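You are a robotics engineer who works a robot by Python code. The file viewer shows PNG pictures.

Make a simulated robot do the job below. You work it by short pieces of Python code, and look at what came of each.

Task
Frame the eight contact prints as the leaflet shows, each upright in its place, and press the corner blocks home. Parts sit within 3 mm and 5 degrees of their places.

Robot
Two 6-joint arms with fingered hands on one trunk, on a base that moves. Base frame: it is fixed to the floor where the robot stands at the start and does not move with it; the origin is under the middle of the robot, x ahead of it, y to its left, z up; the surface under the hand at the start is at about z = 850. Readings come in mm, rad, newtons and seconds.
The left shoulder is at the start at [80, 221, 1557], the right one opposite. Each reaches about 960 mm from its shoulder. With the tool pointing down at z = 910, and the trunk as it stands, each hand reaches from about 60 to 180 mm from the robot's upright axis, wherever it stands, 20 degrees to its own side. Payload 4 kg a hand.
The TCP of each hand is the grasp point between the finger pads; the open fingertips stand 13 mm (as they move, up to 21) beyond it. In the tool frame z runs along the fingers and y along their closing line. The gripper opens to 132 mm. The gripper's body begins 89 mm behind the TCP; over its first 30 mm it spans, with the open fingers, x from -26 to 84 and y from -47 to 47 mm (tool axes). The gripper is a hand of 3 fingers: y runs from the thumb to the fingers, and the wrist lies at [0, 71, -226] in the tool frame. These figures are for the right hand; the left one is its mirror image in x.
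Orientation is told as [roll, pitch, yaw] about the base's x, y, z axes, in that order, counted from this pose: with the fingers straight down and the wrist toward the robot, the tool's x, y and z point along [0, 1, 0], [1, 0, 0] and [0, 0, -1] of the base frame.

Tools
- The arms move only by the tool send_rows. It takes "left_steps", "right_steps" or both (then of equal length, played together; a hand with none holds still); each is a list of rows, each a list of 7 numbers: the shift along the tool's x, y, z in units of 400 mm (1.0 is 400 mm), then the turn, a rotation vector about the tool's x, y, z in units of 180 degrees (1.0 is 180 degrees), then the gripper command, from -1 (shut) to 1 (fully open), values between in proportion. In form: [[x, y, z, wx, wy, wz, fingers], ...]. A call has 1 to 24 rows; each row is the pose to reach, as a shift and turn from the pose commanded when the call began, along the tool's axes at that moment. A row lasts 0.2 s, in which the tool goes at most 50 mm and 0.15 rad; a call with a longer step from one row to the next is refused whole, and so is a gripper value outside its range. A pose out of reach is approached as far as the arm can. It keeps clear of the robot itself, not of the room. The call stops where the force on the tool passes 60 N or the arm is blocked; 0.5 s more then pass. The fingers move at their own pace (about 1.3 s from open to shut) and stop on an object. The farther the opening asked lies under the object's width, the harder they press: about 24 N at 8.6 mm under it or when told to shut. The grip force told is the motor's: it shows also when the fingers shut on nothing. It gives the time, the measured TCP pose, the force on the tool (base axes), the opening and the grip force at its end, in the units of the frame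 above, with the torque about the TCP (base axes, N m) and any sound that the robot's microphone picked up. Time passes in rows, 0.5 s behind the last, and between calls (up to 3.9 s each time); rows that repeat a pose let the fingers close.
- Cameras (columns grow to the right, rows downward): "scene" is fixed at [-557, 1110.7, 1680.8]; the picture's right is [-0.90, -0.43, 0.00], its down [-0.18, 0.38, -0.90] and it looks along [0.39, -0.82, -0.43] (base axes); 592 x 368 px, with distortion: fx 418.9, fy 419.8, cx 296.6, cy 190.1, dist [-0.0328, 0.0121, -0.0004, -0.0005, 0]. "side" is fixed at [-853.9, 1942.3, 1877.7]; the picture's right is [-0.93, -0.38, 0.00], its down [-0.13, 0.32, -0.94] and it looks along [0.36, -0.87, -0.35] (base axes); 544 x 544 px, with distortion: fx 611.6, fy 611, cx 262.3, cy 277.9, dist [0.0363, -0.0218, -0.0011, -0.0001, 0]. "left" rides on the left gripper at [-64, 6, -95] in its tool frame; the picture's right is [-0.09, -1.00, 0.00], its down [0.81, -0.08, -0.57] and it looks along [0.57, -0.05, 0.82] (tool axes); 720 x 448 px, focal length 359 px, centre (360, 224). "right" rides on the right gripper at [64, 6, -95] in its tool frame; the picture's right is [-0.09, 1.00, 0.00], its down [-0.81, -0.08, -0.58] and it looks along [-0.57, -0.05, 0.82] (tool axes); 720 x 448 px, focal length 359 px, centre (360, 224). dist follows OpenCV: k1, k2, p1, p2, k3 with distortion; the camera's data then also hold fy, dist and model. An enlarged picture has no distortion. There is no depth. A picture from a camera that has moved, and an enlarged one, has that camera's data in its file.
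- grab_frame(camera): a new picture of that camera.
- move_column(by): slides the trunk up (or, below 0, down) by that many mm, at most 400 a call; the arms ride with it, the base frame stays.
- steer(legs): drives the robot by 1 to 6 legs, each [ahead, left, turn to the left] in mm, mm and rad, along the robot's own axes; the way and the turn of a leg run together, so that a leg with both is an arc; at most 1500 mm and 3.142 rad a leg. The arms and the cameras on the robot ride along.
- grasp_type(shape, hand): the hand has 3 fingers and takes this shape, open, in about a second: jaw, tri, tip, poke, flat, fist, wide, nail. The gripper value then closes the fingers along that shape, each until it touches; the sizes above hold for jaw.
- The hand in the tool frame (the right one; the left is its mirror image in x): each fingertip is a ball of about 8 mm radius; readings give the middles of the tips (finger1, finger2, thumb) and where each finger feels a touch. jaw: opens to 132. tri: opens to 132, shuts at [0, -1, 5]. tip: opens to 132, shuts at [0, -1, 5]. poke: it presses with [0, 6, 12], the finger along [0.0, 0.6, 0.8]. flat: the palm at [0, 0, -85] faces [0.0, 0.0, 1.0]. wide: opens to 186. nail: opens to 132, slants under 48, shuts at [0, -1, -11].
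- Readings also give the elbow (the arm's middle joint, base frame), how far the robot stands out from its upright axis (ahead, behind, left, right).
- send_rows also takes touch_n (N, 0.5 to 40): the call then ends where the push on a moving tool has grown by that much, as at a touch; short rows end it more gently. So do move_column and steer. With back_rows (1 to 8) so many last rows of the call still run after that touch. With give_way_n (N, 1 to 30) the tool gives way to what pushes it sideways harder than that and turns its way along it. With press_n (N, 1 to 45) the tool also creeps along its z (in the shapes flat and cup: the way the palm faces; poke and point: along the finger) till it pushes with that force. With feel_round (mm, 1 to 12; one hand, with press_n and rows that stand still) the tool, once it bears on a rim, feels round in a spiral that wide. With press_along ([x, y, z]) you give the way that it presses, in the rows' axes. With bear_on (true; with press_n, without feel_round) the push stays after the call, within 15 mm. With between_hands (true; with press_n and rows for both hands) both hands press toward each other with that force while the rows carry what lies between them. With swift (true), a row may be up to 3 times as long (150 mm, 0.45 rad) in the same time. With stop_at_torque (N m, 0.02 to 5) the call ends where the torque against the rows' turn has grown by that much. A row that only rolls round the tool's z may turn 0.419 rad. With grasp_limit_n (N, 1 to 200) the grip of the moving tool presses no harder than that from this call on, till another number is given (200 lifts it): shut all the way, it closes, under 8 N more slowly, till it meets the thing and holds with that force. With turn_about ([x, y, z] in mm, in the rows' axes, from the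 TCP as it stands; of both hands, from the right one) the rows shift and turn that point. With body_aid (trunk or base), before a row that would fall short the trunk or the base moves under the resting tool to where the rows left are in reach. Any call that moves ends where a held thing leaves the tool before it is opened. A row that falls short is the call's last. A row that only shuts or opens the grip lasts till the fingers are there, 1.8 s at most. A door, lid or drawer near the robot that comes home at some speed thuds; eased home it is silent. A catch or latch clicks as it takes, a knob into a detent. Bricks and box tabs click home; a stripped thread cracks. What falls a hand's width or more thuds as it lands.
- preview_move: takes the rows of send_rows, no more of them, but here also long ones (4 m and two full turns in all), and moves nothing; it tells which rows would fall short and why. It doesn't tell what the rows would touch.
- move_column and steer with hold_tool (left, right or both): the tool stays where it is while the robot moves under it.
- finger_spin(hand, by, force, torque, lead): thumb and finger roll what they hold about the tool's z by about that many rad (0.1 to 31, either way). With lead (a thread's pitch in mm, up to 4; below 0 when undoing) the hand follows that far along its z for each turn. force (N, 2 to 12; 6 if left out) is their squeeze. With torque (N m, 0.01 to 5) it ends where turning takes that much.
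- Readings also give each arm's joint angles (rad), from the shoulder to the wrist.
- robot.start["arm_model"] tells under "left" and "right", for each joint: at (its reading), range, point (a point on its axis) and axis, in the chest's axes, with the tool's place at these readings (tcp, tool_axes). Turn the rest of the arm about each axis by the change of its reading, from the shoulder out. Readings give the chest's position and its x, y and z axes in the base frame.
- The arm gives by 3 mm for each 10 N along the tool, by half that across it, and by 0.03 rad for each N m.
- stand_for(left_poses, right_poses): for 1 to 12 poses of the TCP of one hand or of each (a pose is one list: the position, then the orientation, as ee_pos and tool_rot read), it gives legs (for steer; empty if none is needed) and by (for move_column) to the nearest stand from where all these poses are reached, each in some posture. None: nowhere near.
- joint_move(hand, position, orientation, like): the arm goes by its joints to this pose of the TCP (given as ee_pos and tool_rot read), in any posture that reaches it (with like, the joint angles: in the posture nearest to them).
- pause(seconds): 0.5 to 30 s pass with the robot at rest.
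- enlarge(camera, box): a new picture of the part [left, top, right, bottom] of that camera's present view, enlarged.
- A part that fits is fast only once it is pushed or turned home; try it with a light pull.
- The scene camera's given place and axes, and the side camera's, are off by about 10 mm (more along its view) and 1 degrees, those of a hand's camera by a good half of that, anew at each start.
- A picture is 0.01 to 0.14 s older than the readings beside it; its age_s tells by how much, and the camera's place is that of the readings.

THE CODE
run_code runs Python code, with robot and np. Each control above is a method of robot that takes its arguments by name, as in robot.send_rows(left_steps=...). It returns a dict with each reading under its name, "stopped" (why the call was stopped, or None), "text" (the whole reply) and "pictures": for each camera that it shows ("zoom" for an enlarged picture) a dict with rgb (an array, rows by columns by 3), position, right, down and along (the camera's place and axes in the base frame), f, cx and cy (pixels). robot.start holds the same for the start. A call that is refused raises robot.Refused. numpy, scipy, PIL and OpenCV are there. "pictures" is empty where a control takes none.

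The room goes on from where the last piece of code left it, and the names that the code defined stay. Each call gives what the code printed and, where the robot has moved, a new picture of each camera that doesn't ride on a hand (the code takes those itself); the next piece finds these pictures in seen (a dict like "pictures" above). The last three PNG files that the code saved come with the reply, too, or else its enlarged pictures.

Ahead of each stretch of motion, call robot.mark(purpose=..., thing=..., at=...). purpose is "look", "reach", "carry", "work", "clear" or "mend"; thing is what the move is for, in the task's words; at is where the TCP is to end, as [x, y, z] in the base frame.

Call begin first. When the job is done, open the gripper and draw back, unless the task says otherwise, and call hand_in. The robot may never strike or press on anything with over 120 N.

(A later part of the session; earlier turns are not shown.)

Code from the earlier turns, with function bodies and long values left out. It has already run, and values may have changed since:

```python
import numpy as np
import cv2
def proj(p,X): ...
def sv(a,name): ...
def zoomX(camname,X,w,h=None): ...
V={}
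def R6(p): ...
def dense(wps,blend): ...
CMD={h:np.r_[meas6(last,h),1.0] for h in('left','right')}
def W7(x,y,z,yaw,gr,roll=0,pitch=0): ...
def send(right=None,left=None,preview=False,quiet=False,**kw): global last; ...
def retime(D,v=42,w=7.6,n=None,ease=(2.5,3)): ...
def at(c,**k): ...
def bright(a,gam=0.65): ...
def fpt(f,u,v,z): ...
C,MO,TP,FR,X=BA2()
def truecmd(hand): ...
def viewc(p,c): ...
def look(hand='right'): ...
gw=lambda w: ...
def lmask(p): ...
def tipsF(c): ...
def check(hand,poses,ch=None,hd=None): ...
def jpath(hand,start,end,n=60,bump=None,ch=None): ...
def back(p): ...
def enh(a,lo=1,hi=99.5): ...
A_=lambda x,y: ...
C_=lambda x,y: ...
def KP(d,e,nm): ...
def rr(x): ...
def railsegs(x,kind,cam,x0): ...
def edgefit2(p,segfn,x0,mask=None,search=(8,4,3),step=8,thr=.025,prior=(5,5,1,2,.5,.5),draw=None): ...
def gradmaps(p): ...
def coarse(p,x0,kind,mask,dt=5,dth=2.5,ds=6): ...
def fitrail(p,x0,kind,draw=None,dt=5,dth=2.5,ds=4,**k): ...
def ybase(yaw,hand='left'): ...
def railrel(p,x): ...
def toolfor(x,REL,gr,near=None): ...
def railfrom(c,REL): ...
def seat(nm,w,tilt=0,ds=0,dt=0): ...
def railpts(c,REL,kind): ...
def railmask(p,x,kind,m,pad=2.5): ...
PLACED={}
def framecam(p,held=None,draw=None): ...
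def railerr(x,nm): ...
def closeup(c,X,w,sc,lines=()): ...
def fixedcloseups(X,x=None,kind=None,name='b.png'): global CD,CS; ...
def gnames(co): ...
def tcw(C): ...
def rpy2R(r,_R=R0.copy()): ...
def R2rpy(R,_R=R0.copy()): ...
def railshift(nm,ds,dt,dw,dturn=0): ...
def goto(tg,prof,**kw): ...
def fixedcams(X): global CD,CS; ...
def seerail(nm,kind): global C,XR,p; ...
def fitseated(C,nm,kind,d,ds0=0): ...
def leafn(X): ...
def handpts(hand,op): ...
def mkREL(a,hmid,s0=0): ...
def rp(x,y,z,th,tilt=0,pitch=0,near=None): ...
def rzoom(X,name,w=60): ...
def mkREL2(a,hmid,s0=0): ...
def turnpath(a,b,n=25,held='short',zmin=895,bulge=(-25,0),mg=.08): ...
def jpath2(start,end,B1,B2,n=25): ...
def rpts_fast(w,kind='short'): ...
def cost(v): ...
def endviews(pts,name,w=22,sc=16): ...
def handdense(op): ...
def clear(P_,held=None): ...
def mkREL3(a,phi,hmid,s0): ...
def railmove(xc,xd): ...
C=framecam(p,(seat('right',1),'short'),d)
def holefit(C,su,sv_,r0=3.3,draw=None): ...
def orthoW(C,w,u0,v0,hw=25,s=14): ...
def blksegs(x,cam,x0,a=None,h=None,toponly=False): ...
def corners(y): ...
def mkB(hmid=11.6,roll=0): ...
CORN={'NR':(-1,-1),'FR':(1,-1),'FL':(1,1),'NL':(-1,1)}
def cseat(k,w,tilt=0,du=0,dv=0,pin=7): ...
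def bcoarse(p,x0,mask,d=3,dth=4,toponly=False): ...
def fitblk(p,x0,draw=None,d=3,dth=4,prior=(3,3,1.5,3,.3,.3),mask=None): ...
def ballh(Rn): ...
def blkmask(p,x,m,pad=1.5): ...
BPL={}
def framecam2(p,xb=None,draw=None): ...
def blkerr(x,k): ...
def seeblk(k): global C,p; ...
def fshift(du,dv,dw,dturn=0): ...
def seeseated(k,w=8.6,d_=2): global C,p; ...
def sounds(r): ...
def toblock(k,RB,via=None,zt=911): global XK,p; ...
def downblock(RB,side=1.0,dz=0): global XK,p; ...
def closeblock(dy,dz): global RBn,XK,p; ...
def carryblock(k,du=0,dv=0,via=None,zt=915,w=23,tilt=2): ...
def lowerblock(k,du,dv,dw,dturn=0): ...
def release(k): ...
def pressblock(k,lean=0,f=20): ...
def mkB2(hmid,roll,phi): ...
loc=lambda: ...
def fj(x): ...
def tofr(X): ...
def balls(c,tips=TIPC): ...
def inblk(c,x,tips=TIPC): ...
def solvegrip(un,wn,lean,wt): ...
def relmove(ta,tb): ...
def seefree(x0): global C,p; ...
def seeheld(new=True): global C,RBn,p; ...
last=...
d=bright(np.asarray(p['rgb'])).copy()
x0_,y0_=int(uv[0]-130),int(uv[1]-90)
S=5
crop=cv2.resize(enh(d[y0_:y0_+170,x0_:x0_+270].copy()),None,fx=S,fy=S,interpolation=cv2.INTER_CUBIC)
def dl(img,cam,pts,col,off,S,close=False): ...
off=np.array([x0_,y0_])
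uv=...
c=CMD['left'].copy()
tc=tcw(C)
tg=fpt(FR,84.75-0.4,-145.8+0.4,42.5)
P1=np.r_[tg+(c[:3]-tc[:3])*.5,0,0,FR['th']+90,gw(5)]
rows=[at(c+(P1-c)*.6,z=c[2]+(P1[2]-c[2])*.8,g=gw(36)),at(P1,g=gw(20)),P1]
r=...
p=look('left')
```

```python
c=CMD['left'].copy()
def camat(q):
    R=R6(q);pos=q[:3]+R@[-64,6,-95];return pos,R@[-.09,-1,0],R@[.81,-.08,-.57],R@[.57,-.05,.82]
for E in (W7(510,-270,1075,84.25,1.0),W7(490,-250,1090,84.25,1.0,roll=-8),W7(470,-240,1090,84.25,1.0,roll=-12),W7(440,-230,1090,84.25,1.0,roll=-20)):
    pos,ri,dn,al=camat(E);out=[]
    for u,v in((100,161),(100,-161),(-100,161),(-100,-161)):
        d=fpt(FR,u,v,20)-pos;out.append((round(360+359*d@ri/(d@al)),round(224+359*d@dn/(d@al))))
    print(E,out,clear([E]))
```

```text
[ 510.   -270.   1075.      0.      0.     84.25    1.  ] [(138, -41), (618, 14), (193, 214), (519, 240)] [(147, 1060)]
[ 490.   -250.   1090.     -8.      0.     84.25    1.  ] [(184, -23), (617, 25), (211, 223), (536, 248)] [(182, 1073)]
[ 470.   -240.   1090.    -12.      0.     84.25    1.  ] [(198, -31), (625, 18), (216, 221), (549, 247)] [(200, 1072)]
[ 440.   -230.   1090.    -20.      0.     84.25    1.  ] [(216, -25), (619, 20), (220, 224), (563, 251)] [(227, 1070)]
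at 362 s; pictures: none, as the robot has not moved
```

```python
E=W7(462,-232,1090,84.25,1.0,roll=-22)
pos,ri,dn,al=camat(E);print([(round(360+359*((fpt(FR,u,v,20)-pos)@ri)/((fpt(FR,u,v,20)-pos)@al)),round(224+359*((fpt(FR,u,v,20)-pos)@dn)/((fpt(FR,u,v,20)-pos)@al))) for u,v in((100,161),(100,-161),(-100,161),(-100,-161))])
c=CMD['left'].copy()
w1=at(c,z=945);Dn=dense([c,w1,E],25);rows=retime(Dn,v=40)
for q in rows:q[6]=c[6]+(1-c[6])*np.clip((q[2]-915)/130,0,1)
print(np.round(rows,1));print(clear(rows))
send(left=list(rows),preview=True)
robot.mark(purpose='clear',thing='corner block',at=[float(v) for v in E[:3]])
r=send(left=list(rows),quiet=True);print(r['stopped'],r['left_contact_force'],r['left_gripper_width'],r['left_ee_pos'],sounds(r))
if r['stopped']:truecmd('left')
p=look('left');sv(bright(np.asarray(p['rgb'])),'a.png')
z=zoomX('scene',fpt(FR,30,0,60),150);sv(cv2.resize(np.asarray(z['rgb']),None,fx=2,fy=2,interpolation=cv2.INTER_CUBIC),'b.png')
rzoom(fpt(FR,85,-146,20),'c.png',50)
```

```text
[(218, 19), (607, 60), (219, 255), (558, 280)]
[[ 536.7 -430.1  897.4   -0.     0.    84.3   -0.9]
 [ 536.7 -430.1  919.7   -0.     0.    84.3   -0.9]
 [ 532.  -417.7  953.2   -1.4    0.    84.3   -0.4]
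 [ 521.4 -389.5  974.8   -4.5    0.    84.3   -0.1]
 [ 510.6 -360.8  995.7   -7.7    0.    84.3    0.3]
 [ 499.8 -332.2 1016.7  -10.9    0.    84.3    0.6]
 [ 489.  -303.6 1037.6  -14.1    0.    84.3    0.9]
 [ 478.2 -274.9 1058.6  -17.2    0.    84.3    1. ]
 [ 469.2 -251.1 1076.   -19.9    0.    84.3    1. ]
 [ 463.8 -236.8 1086.5  -21.5    0.    84.3    1. ]
 [ 462.  -232.  1090.   -22.     0.    84.2    1. ]]
[(21, 882), (32, 905), (57, 938), (85, 959), (107, 979), (130, 999), (152, 1019), (174, 1040), (193, 1056), (204, 1067), (208, 1070)]
every row is in reach
left fingertips at the last pose, as now bent (base frame): [[476.0, -222.0, 1090.0], [454.0, -220.0, 1081.0], [462.0, -243.0, 1087.0]]
left meas-cmd [-1.5  -0.5   1.1   0.11  0.11 -0.14]
None [1.1, 0.1, 0.7] 185.9 [460.5, -232.5, 1091.1] []
L151 read-cmd [-1.5 -0.5  1.1] [-1.8  2.2 -2.4] cam-cmd [-2.2  0.2  0.1] [-3.4  2.7 -2.3]
at 365 s; pictures: scene, side, a.png, b.png, c.png
```

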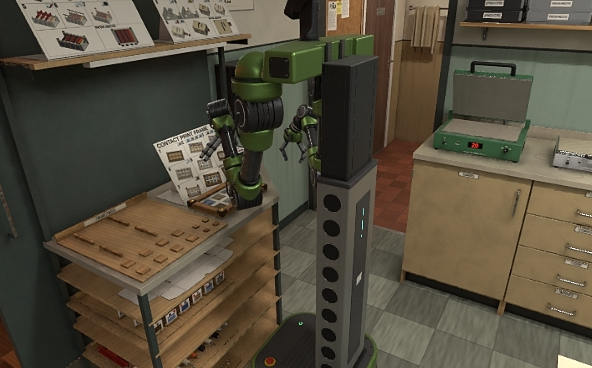

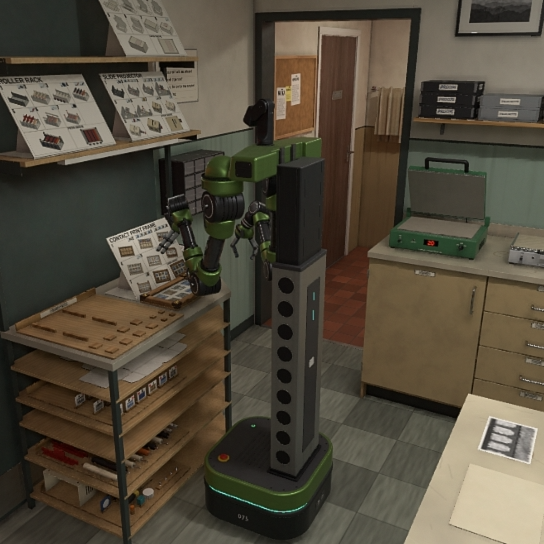

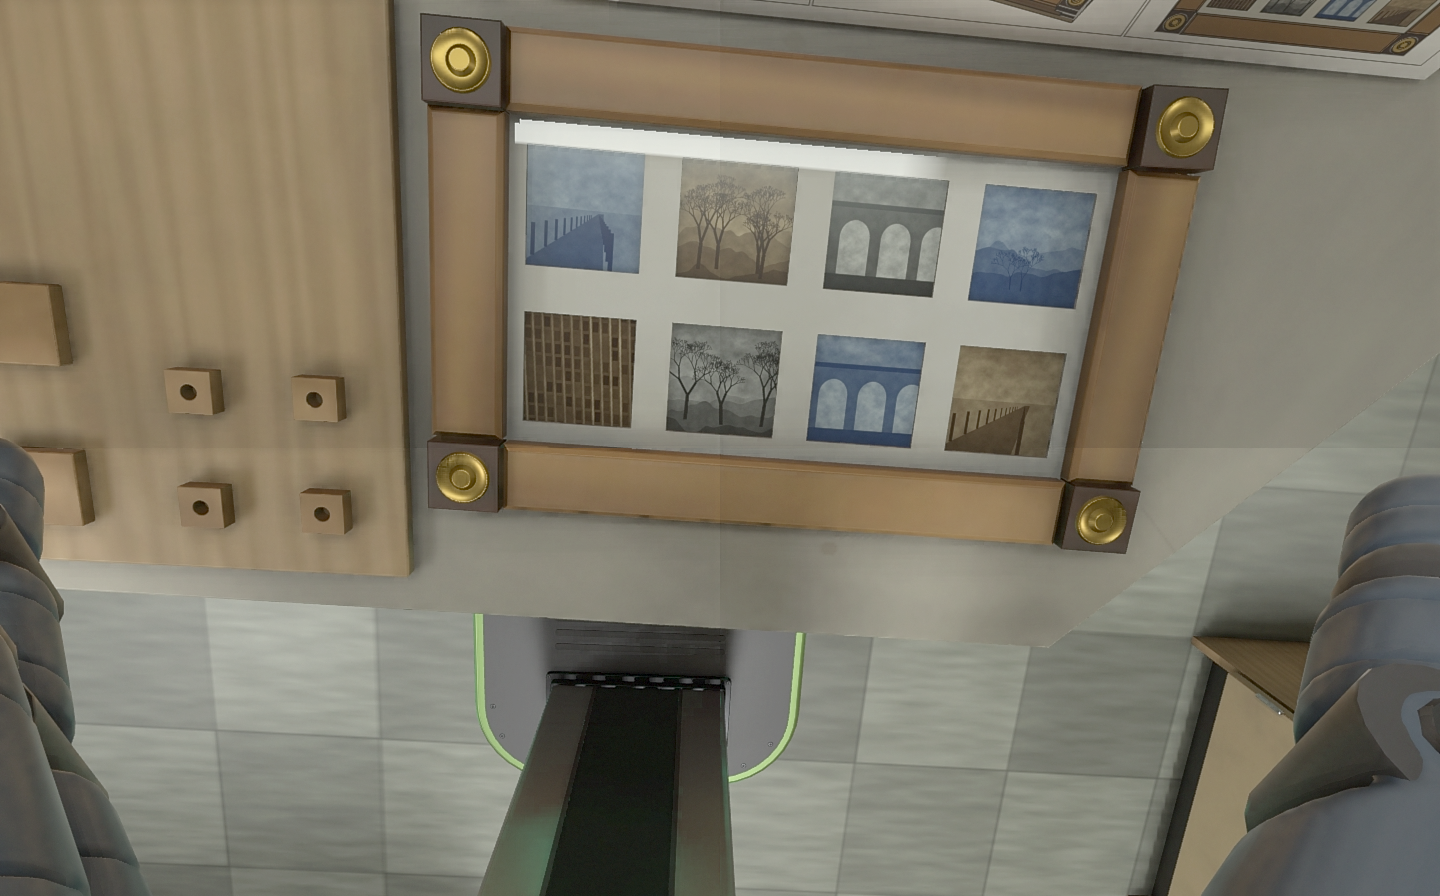

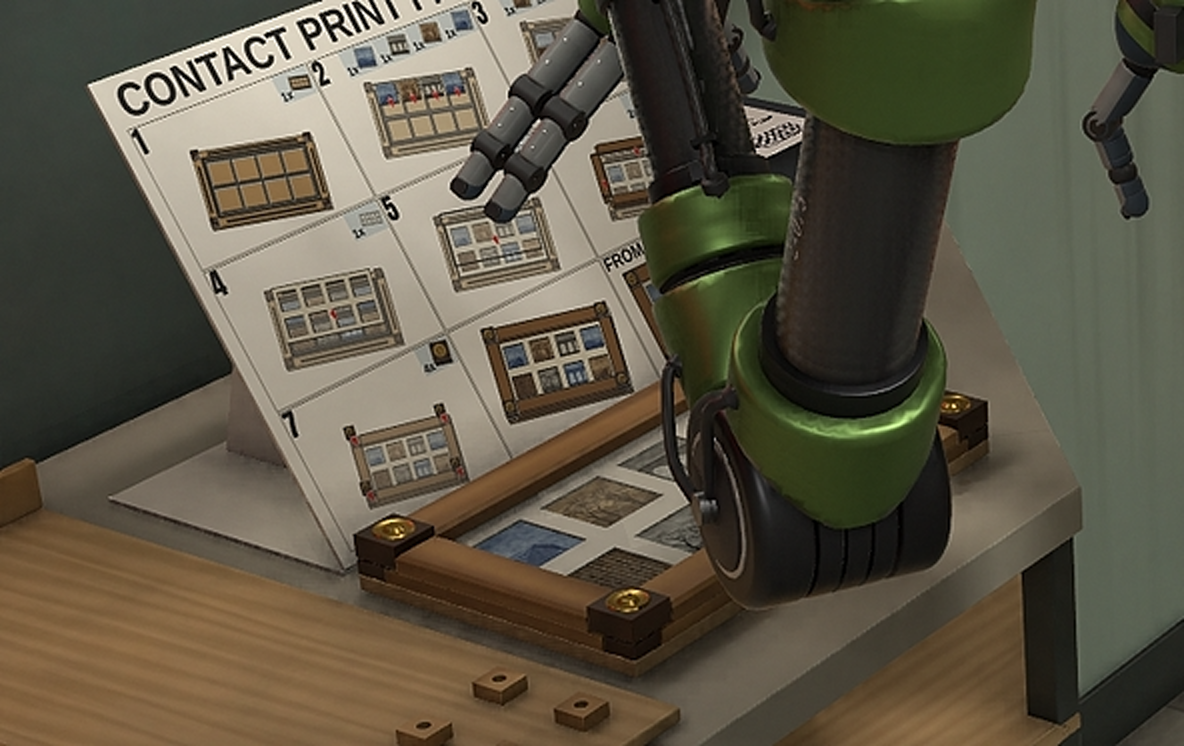

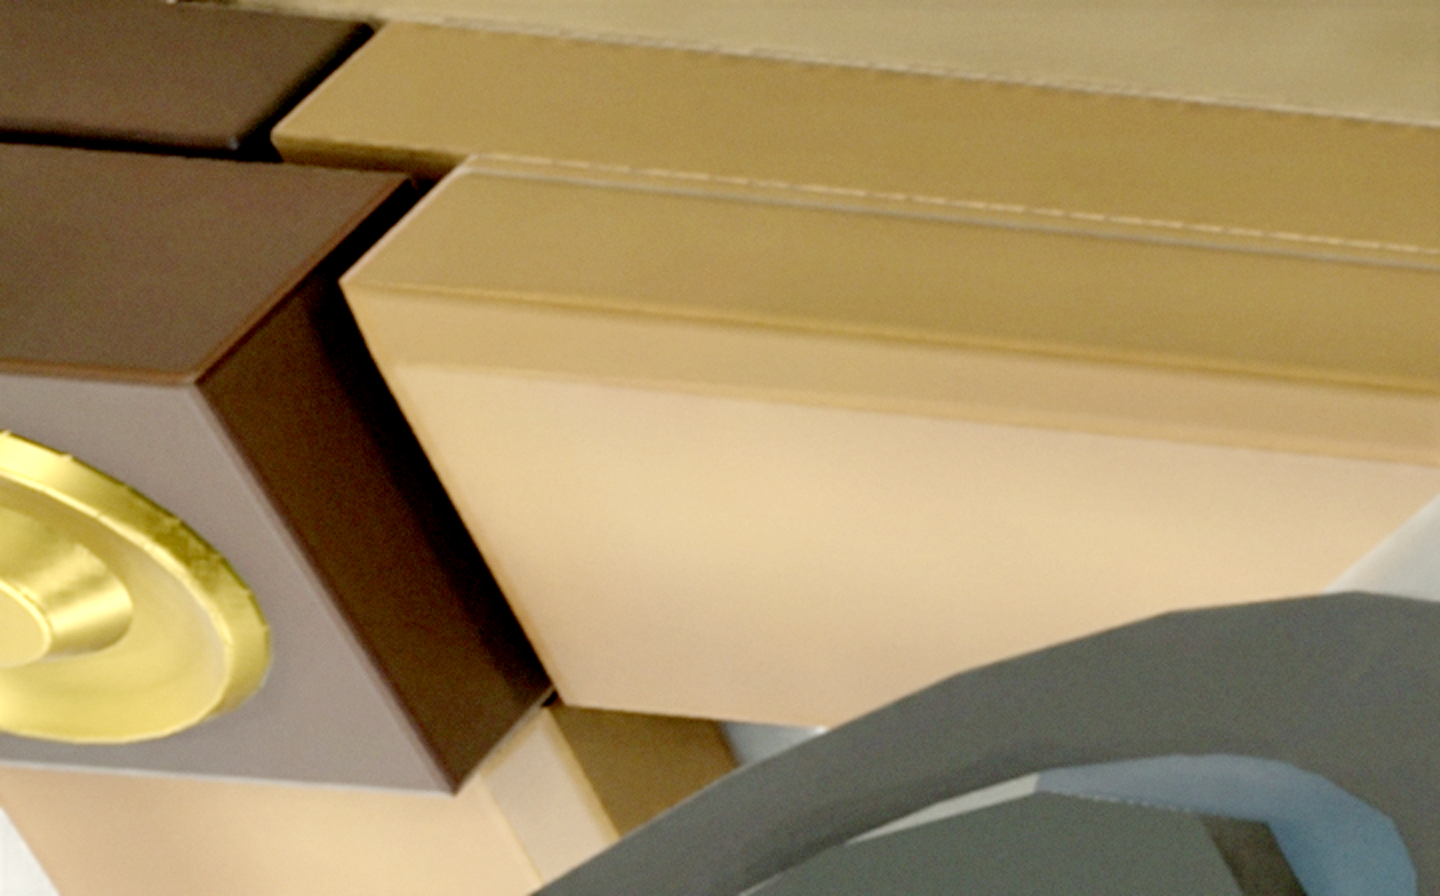

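```python
d=bright(np.asarray(p['rgb'])).copy()
BPL['FR']=cseat('FR',9.2,0,pin=0)
C=framecam2(p,None,None);m=lmask(C)
for k in CORN:
    x0=cseat(k,9.2,0,pin=0)
    xx,info=edgefit2(C,lambda y:blksegs(y,C,x0),x0,np.ones_like(m)*m.max() if False else m,search=(4,3,2.5),prior=(3,3,1.5,3,.5,.5),draw=d);blkerr(xx,k)
for nm,(xr,kind) in PLACED.items():
    xx,info=edgefit2(C,lambda y:railsegs(y,kind,C,xr),np.array(xr,float),m,search=(4,3,2.5),prior=(3,3,.5,2,.5,.5),draw=d)
    print(nm,kind,np.round(tofr(xx[:3]),1),round((xx[3]-FR['th']+45)%90-45,2),'was',np.round(tofr(xr[:3]),1))
sv(d,'a.png')
print([l for l in last['text'].split('\n') if 'elbow' in l or 'width' in l or 'force' in l])
# rectified view of the finished frame
S=4;us=np.linspace(105,-105,210*S);vs=np.linspace(166,-166,332*S)
U,Vv=np.meshgrid(us,vs,indexing='ij');t=np.radians(FR['th'])
X=np.stack([FR['x']+U*np.cos(t)-Vv*np.sin(t),FR['y']+U*np.sin(t)+Vv*np.cos(t),np.full_like(U,FR['z']+3)],-1).reshape(-1,3)
q=proj(C,X).reshape(*U.shape,2).astype(np.float32)
sv(cv2.remap(bright(np.asarray(p['rgb'])),q[...,0],q[...,1],cv2.INTER_CUBIC),'b.png')
# leaflet, rectified from an earlier close view
A=np.array([603,-138,857.]);B=np.array([560,-555,857.]);e_=(B-A)/np.linalg.norm(B-A);n0=np.cross([0,0,1],e_);up=np.cos(np.radians(30))*np.array([0,0,1])+np.sin(np.radians(30))*n0
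best=[]
for k,qv in V.items():
    try:cam=viewc(qv,qv['est'])
    except Exception:continue
    P_=np.array([A+e_*a+up*b for a in(285,410) for b in(10,85)]);dist=(P_-cam['position'])@cam['along'];uv=proj(cam,P_)
    if dist.min()>30 and uv[:,0].min()>0 and uv[:,0].max()<1440 and uv[:,1].min()>0 and uv[:,1].max()<896:best.append((cv2.contourArea(cv2.convexHull(uv.astype(np.float32))),k))
best.sort(reverse=True);print(best[:8])
if best:
    qv=V[best[0][1]];cam=viewc(qv,qv['est'])
    Bb,Aa=np.meshgrid(np.linspace(100,-5,105*8),np.linspace(265,425,160*8),indexing='ij')
    q=proj(cam,(A+Aa[...,None]*e_+Bb[...,None]*up).reshape(-1,3)).reshape(*Aa.shape,2).astype(np.float32)
    sv(cv2.remap(bright(np.asarray(qv['rgb'])),q[...,0],q[...,1],cv2.INTER_CUBIC),'c.png')
```

```text
mat [ 0.67  0.71  0.76  0.24  0.16 -0.28] (220, 0.12, 0.99)
NR: du 0.17 dv 0.84 w 10.64 | turn -0.26 rx -0.19 ry -0.74
FR: du -0.88 dv 0.98 w 11.23 | turn 2.12 rx -0.25 ry -0.18
FL: du -0.98 dv -1.17 w 12.55 | turn 0.39 rx -0.34 ry 0.40
NL: du 1.93 dv -1.72 w 14.35 | turn -0.33 rx -1.42 ry -1.37
near long [[-91.3   0.2   1.4]] -0.36 was [[-90.5   0.6   0. ]]
far long [[89.4  0.1  1.7]] 0.3 was [[89.9  0.4  0. ]]
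left short [[  0.3 151.4  -0.4]] 0.39 was [[  0.5 151.1   0. ]]
right short [[  -0.9 -151.2    0.6]] -0.37 was [[  -1.  -151.4    0. ]]
['left_contact_force: [1.1, 0.1, 0.7]', 'left_gripper_width: 185.9', 'left_grip_force: 0.1', 'left_elbow: [201.0, -17.9, 1042.2]', 'right_contact_force: [0.1, 0.0, 0.4]', 'right_gripper_width: 58.0', 'right_grip_force: 0.0', 'right_elbow: [38.6, -362.4, 1005.0]']
[]
at 365 s; pictures: a.png, b.png
```

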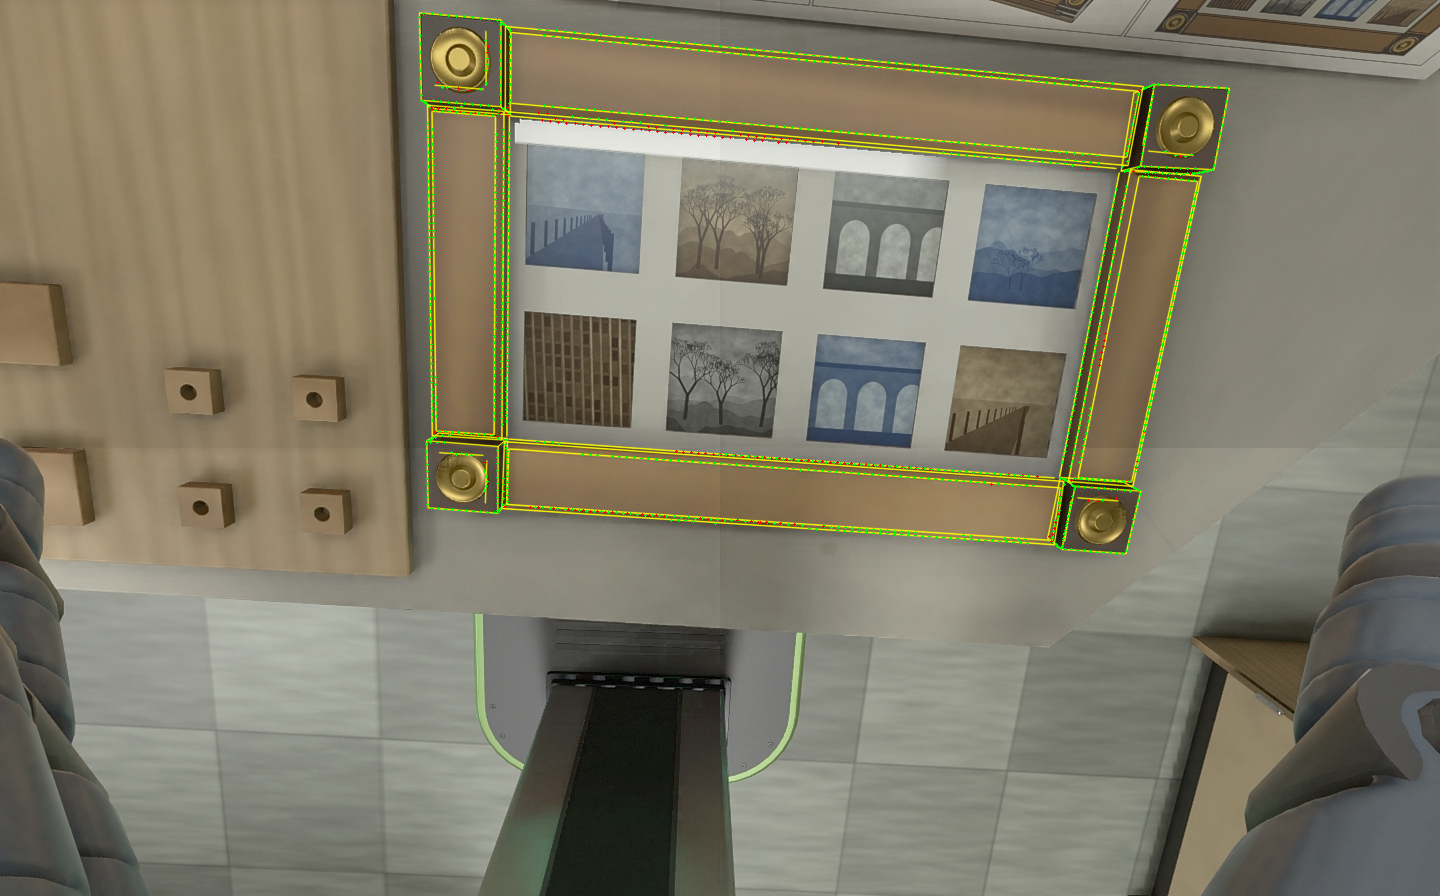

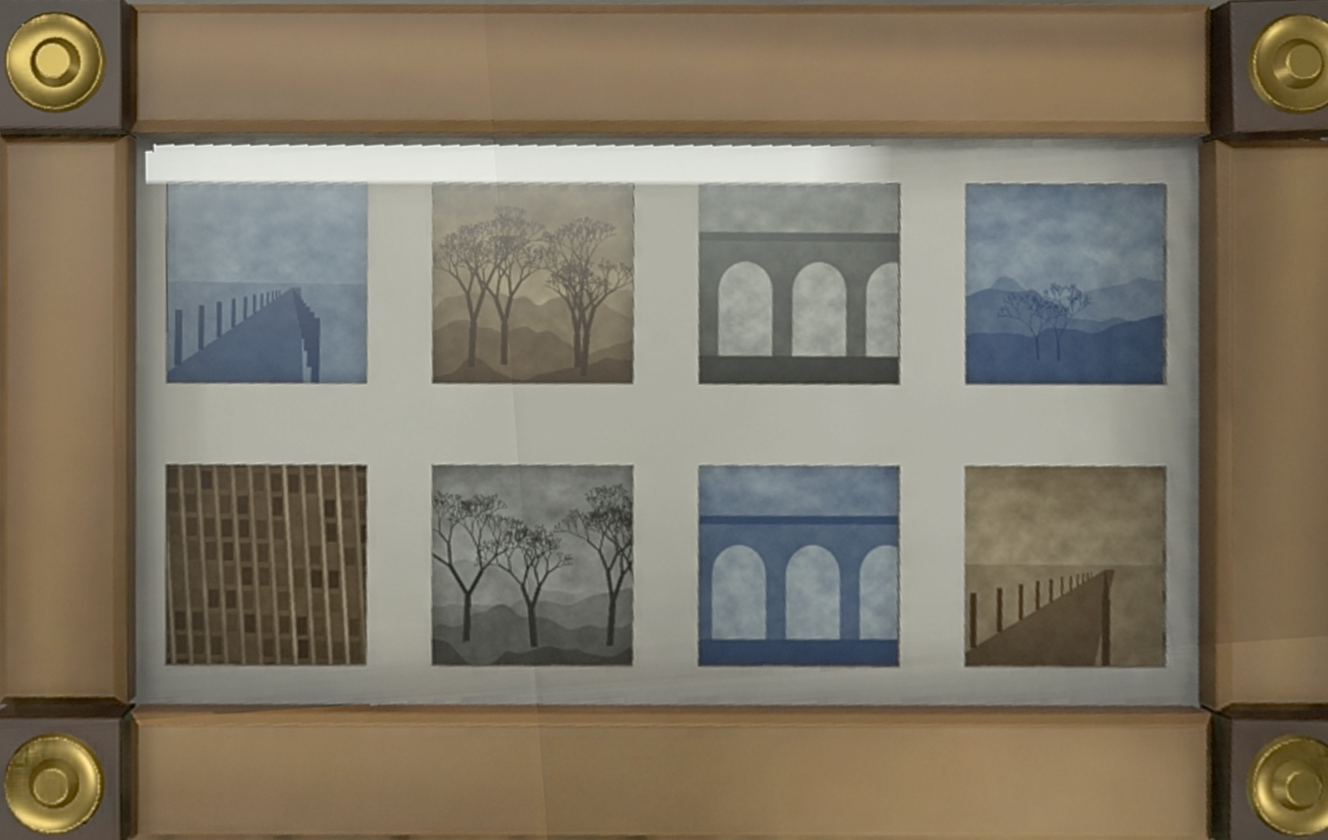

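```python
z=zoomX('scene',fpt(FR,0,146,15),56);sv(cv2.resize(enh(np.asarray(z['rgb'])),None,fx=2,fy=2,interpolation=cv2.INTER_CUBIC),'a.png')
best=[]
for k,qv in V.items():
    try:cam=viewc(qv,qv['est'])
    except Exception:continue
    H,Wd=np.asarray(qv['rgb']).shape[:2]
    P_=np.array([A+e_*a+up*b for a in(300,400) for b in(15,60)]);dist=(P_-cam['position'])@cam['along'];uv=proj(cam,P_)
    if dist.min()>30 and uv[:,0].min()>0 and uv[:,0].max()<Wd and uv[:,1].min()>0 and uv[:,1].max()<H:best.append((cv2.contourArea(cv2.convexHull(uv.astype(np.float32))),k))
best.sort(reverse=True);print(best[:8])
def rectleaf(qv,cam,a0,a1,b0,b1,S):
    Bb,Aa=np.meshgrid(np.linspace(b1,b0,int((b1-b0)*S)),np.linspace(a0,a1,int((a1-a0)*S)),indexing='ij')
    q=proj(cam,(A+Aa[...,None]*e_+Bb[...,None]*up).reshape(-1,3)).reshape(*Aa.shape,2).astype(np.float32)
    return cv2.remap(bright(np.asarray(qv['rgb'])),q[...,0],q[...,1],cv2.INTER_CUBIC)
qv=V['L146'];sv(rectleaf(qv,viewc(qv,qv['est']),270,430,-5,60,8),'b.png')
z=zoomX('side',A+e_*210+up*60,90,60);sv(cv2.resize(enh(np.asarray(z['rgb'])),None,fx=2,fy=2,interpolation=cv2.INTER_CUBIC),'c.png')
```

```text
[]
at 365 s; pictures: a.png, b.png, c.png
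```

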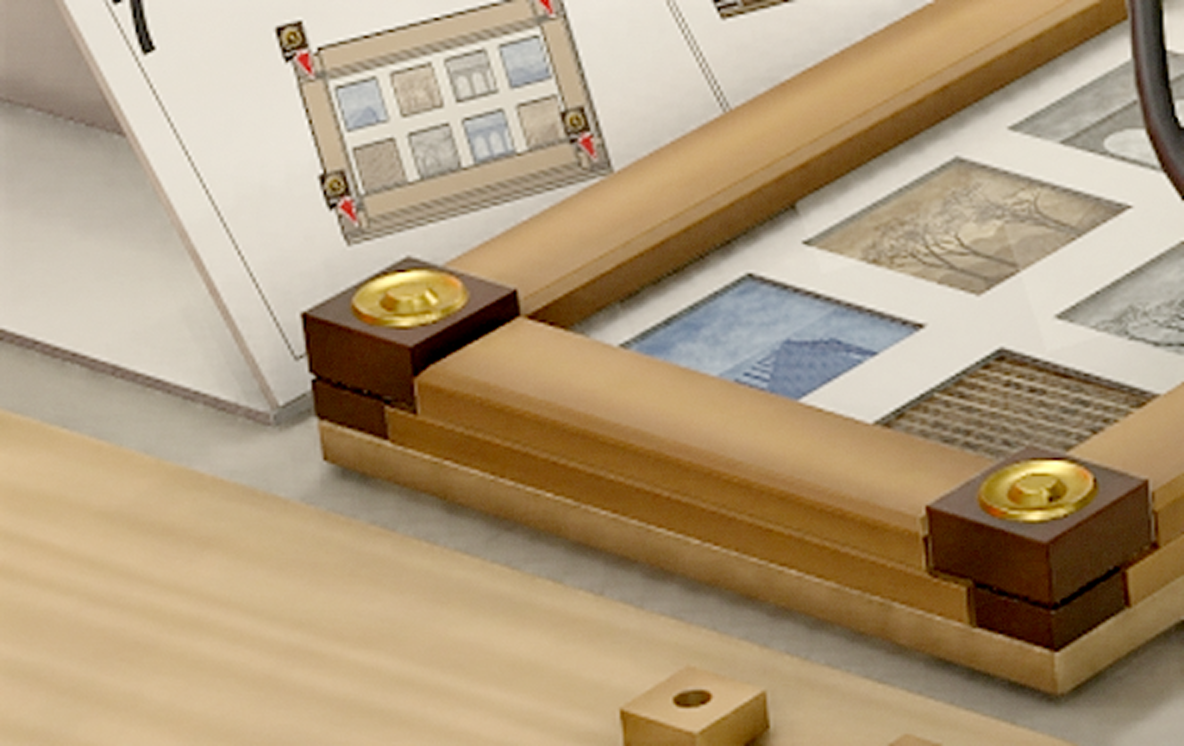

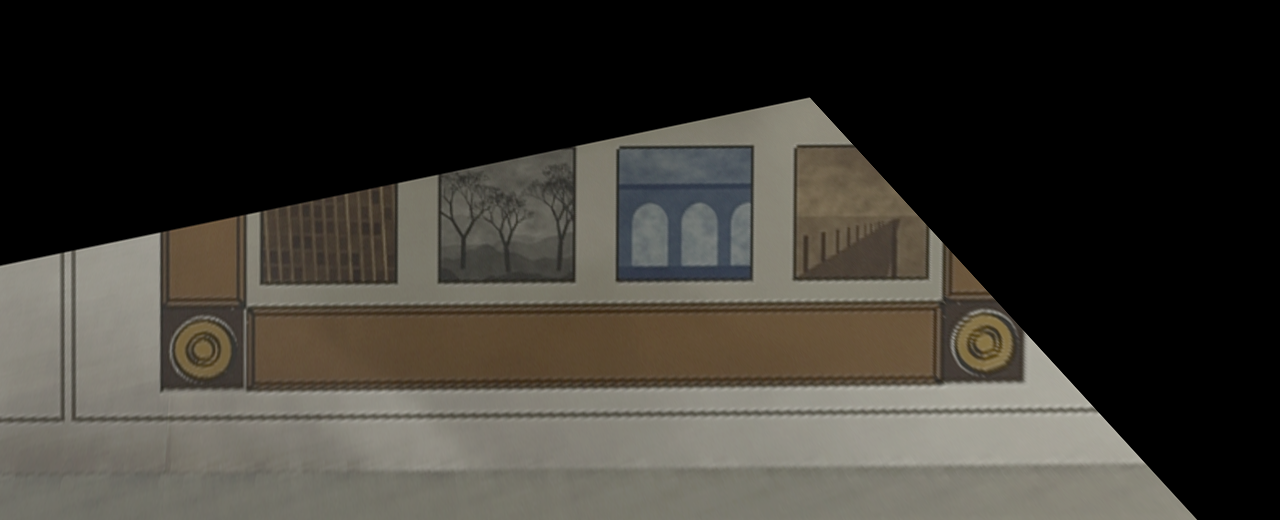

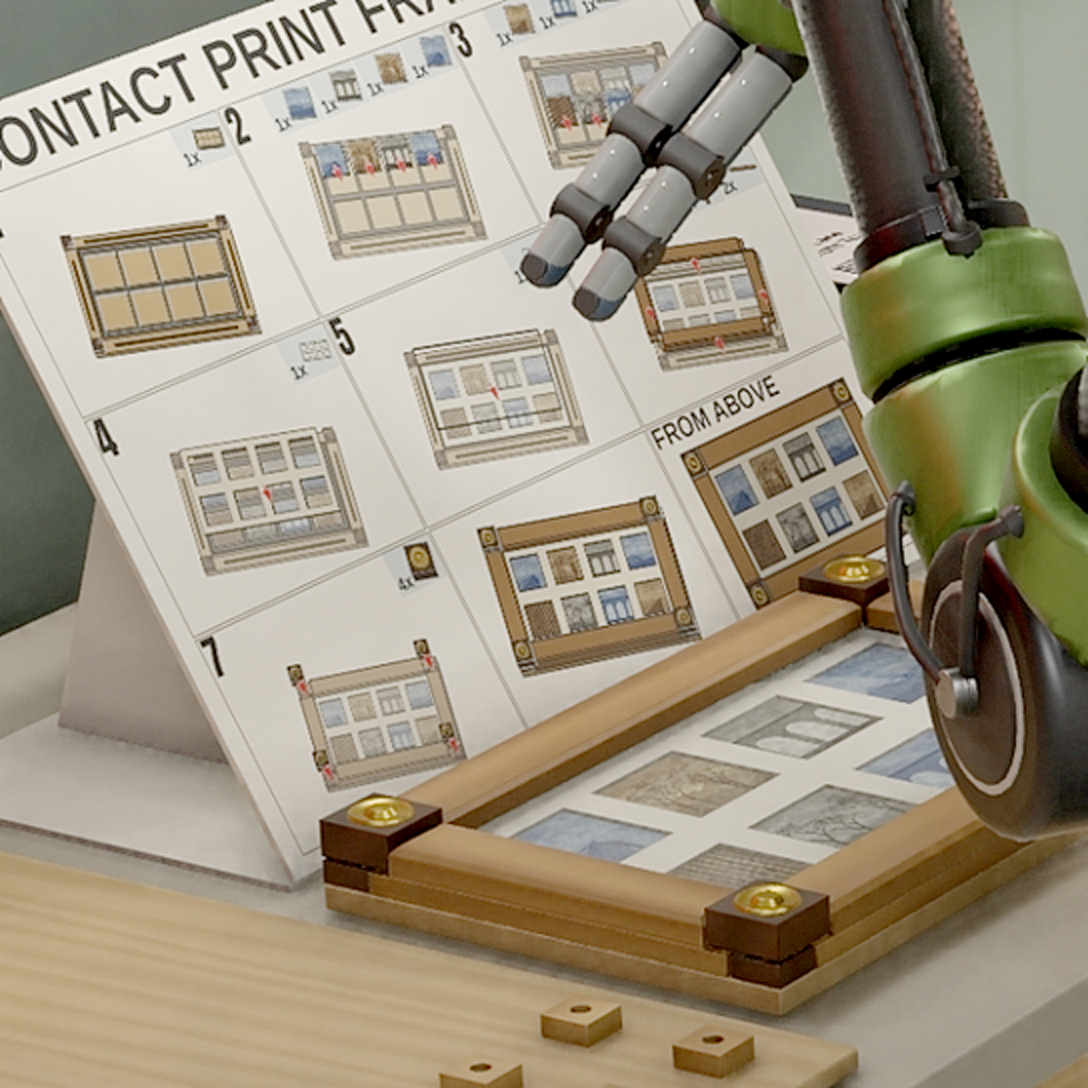

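Request:
hand_in()

```text
Handed in.
```

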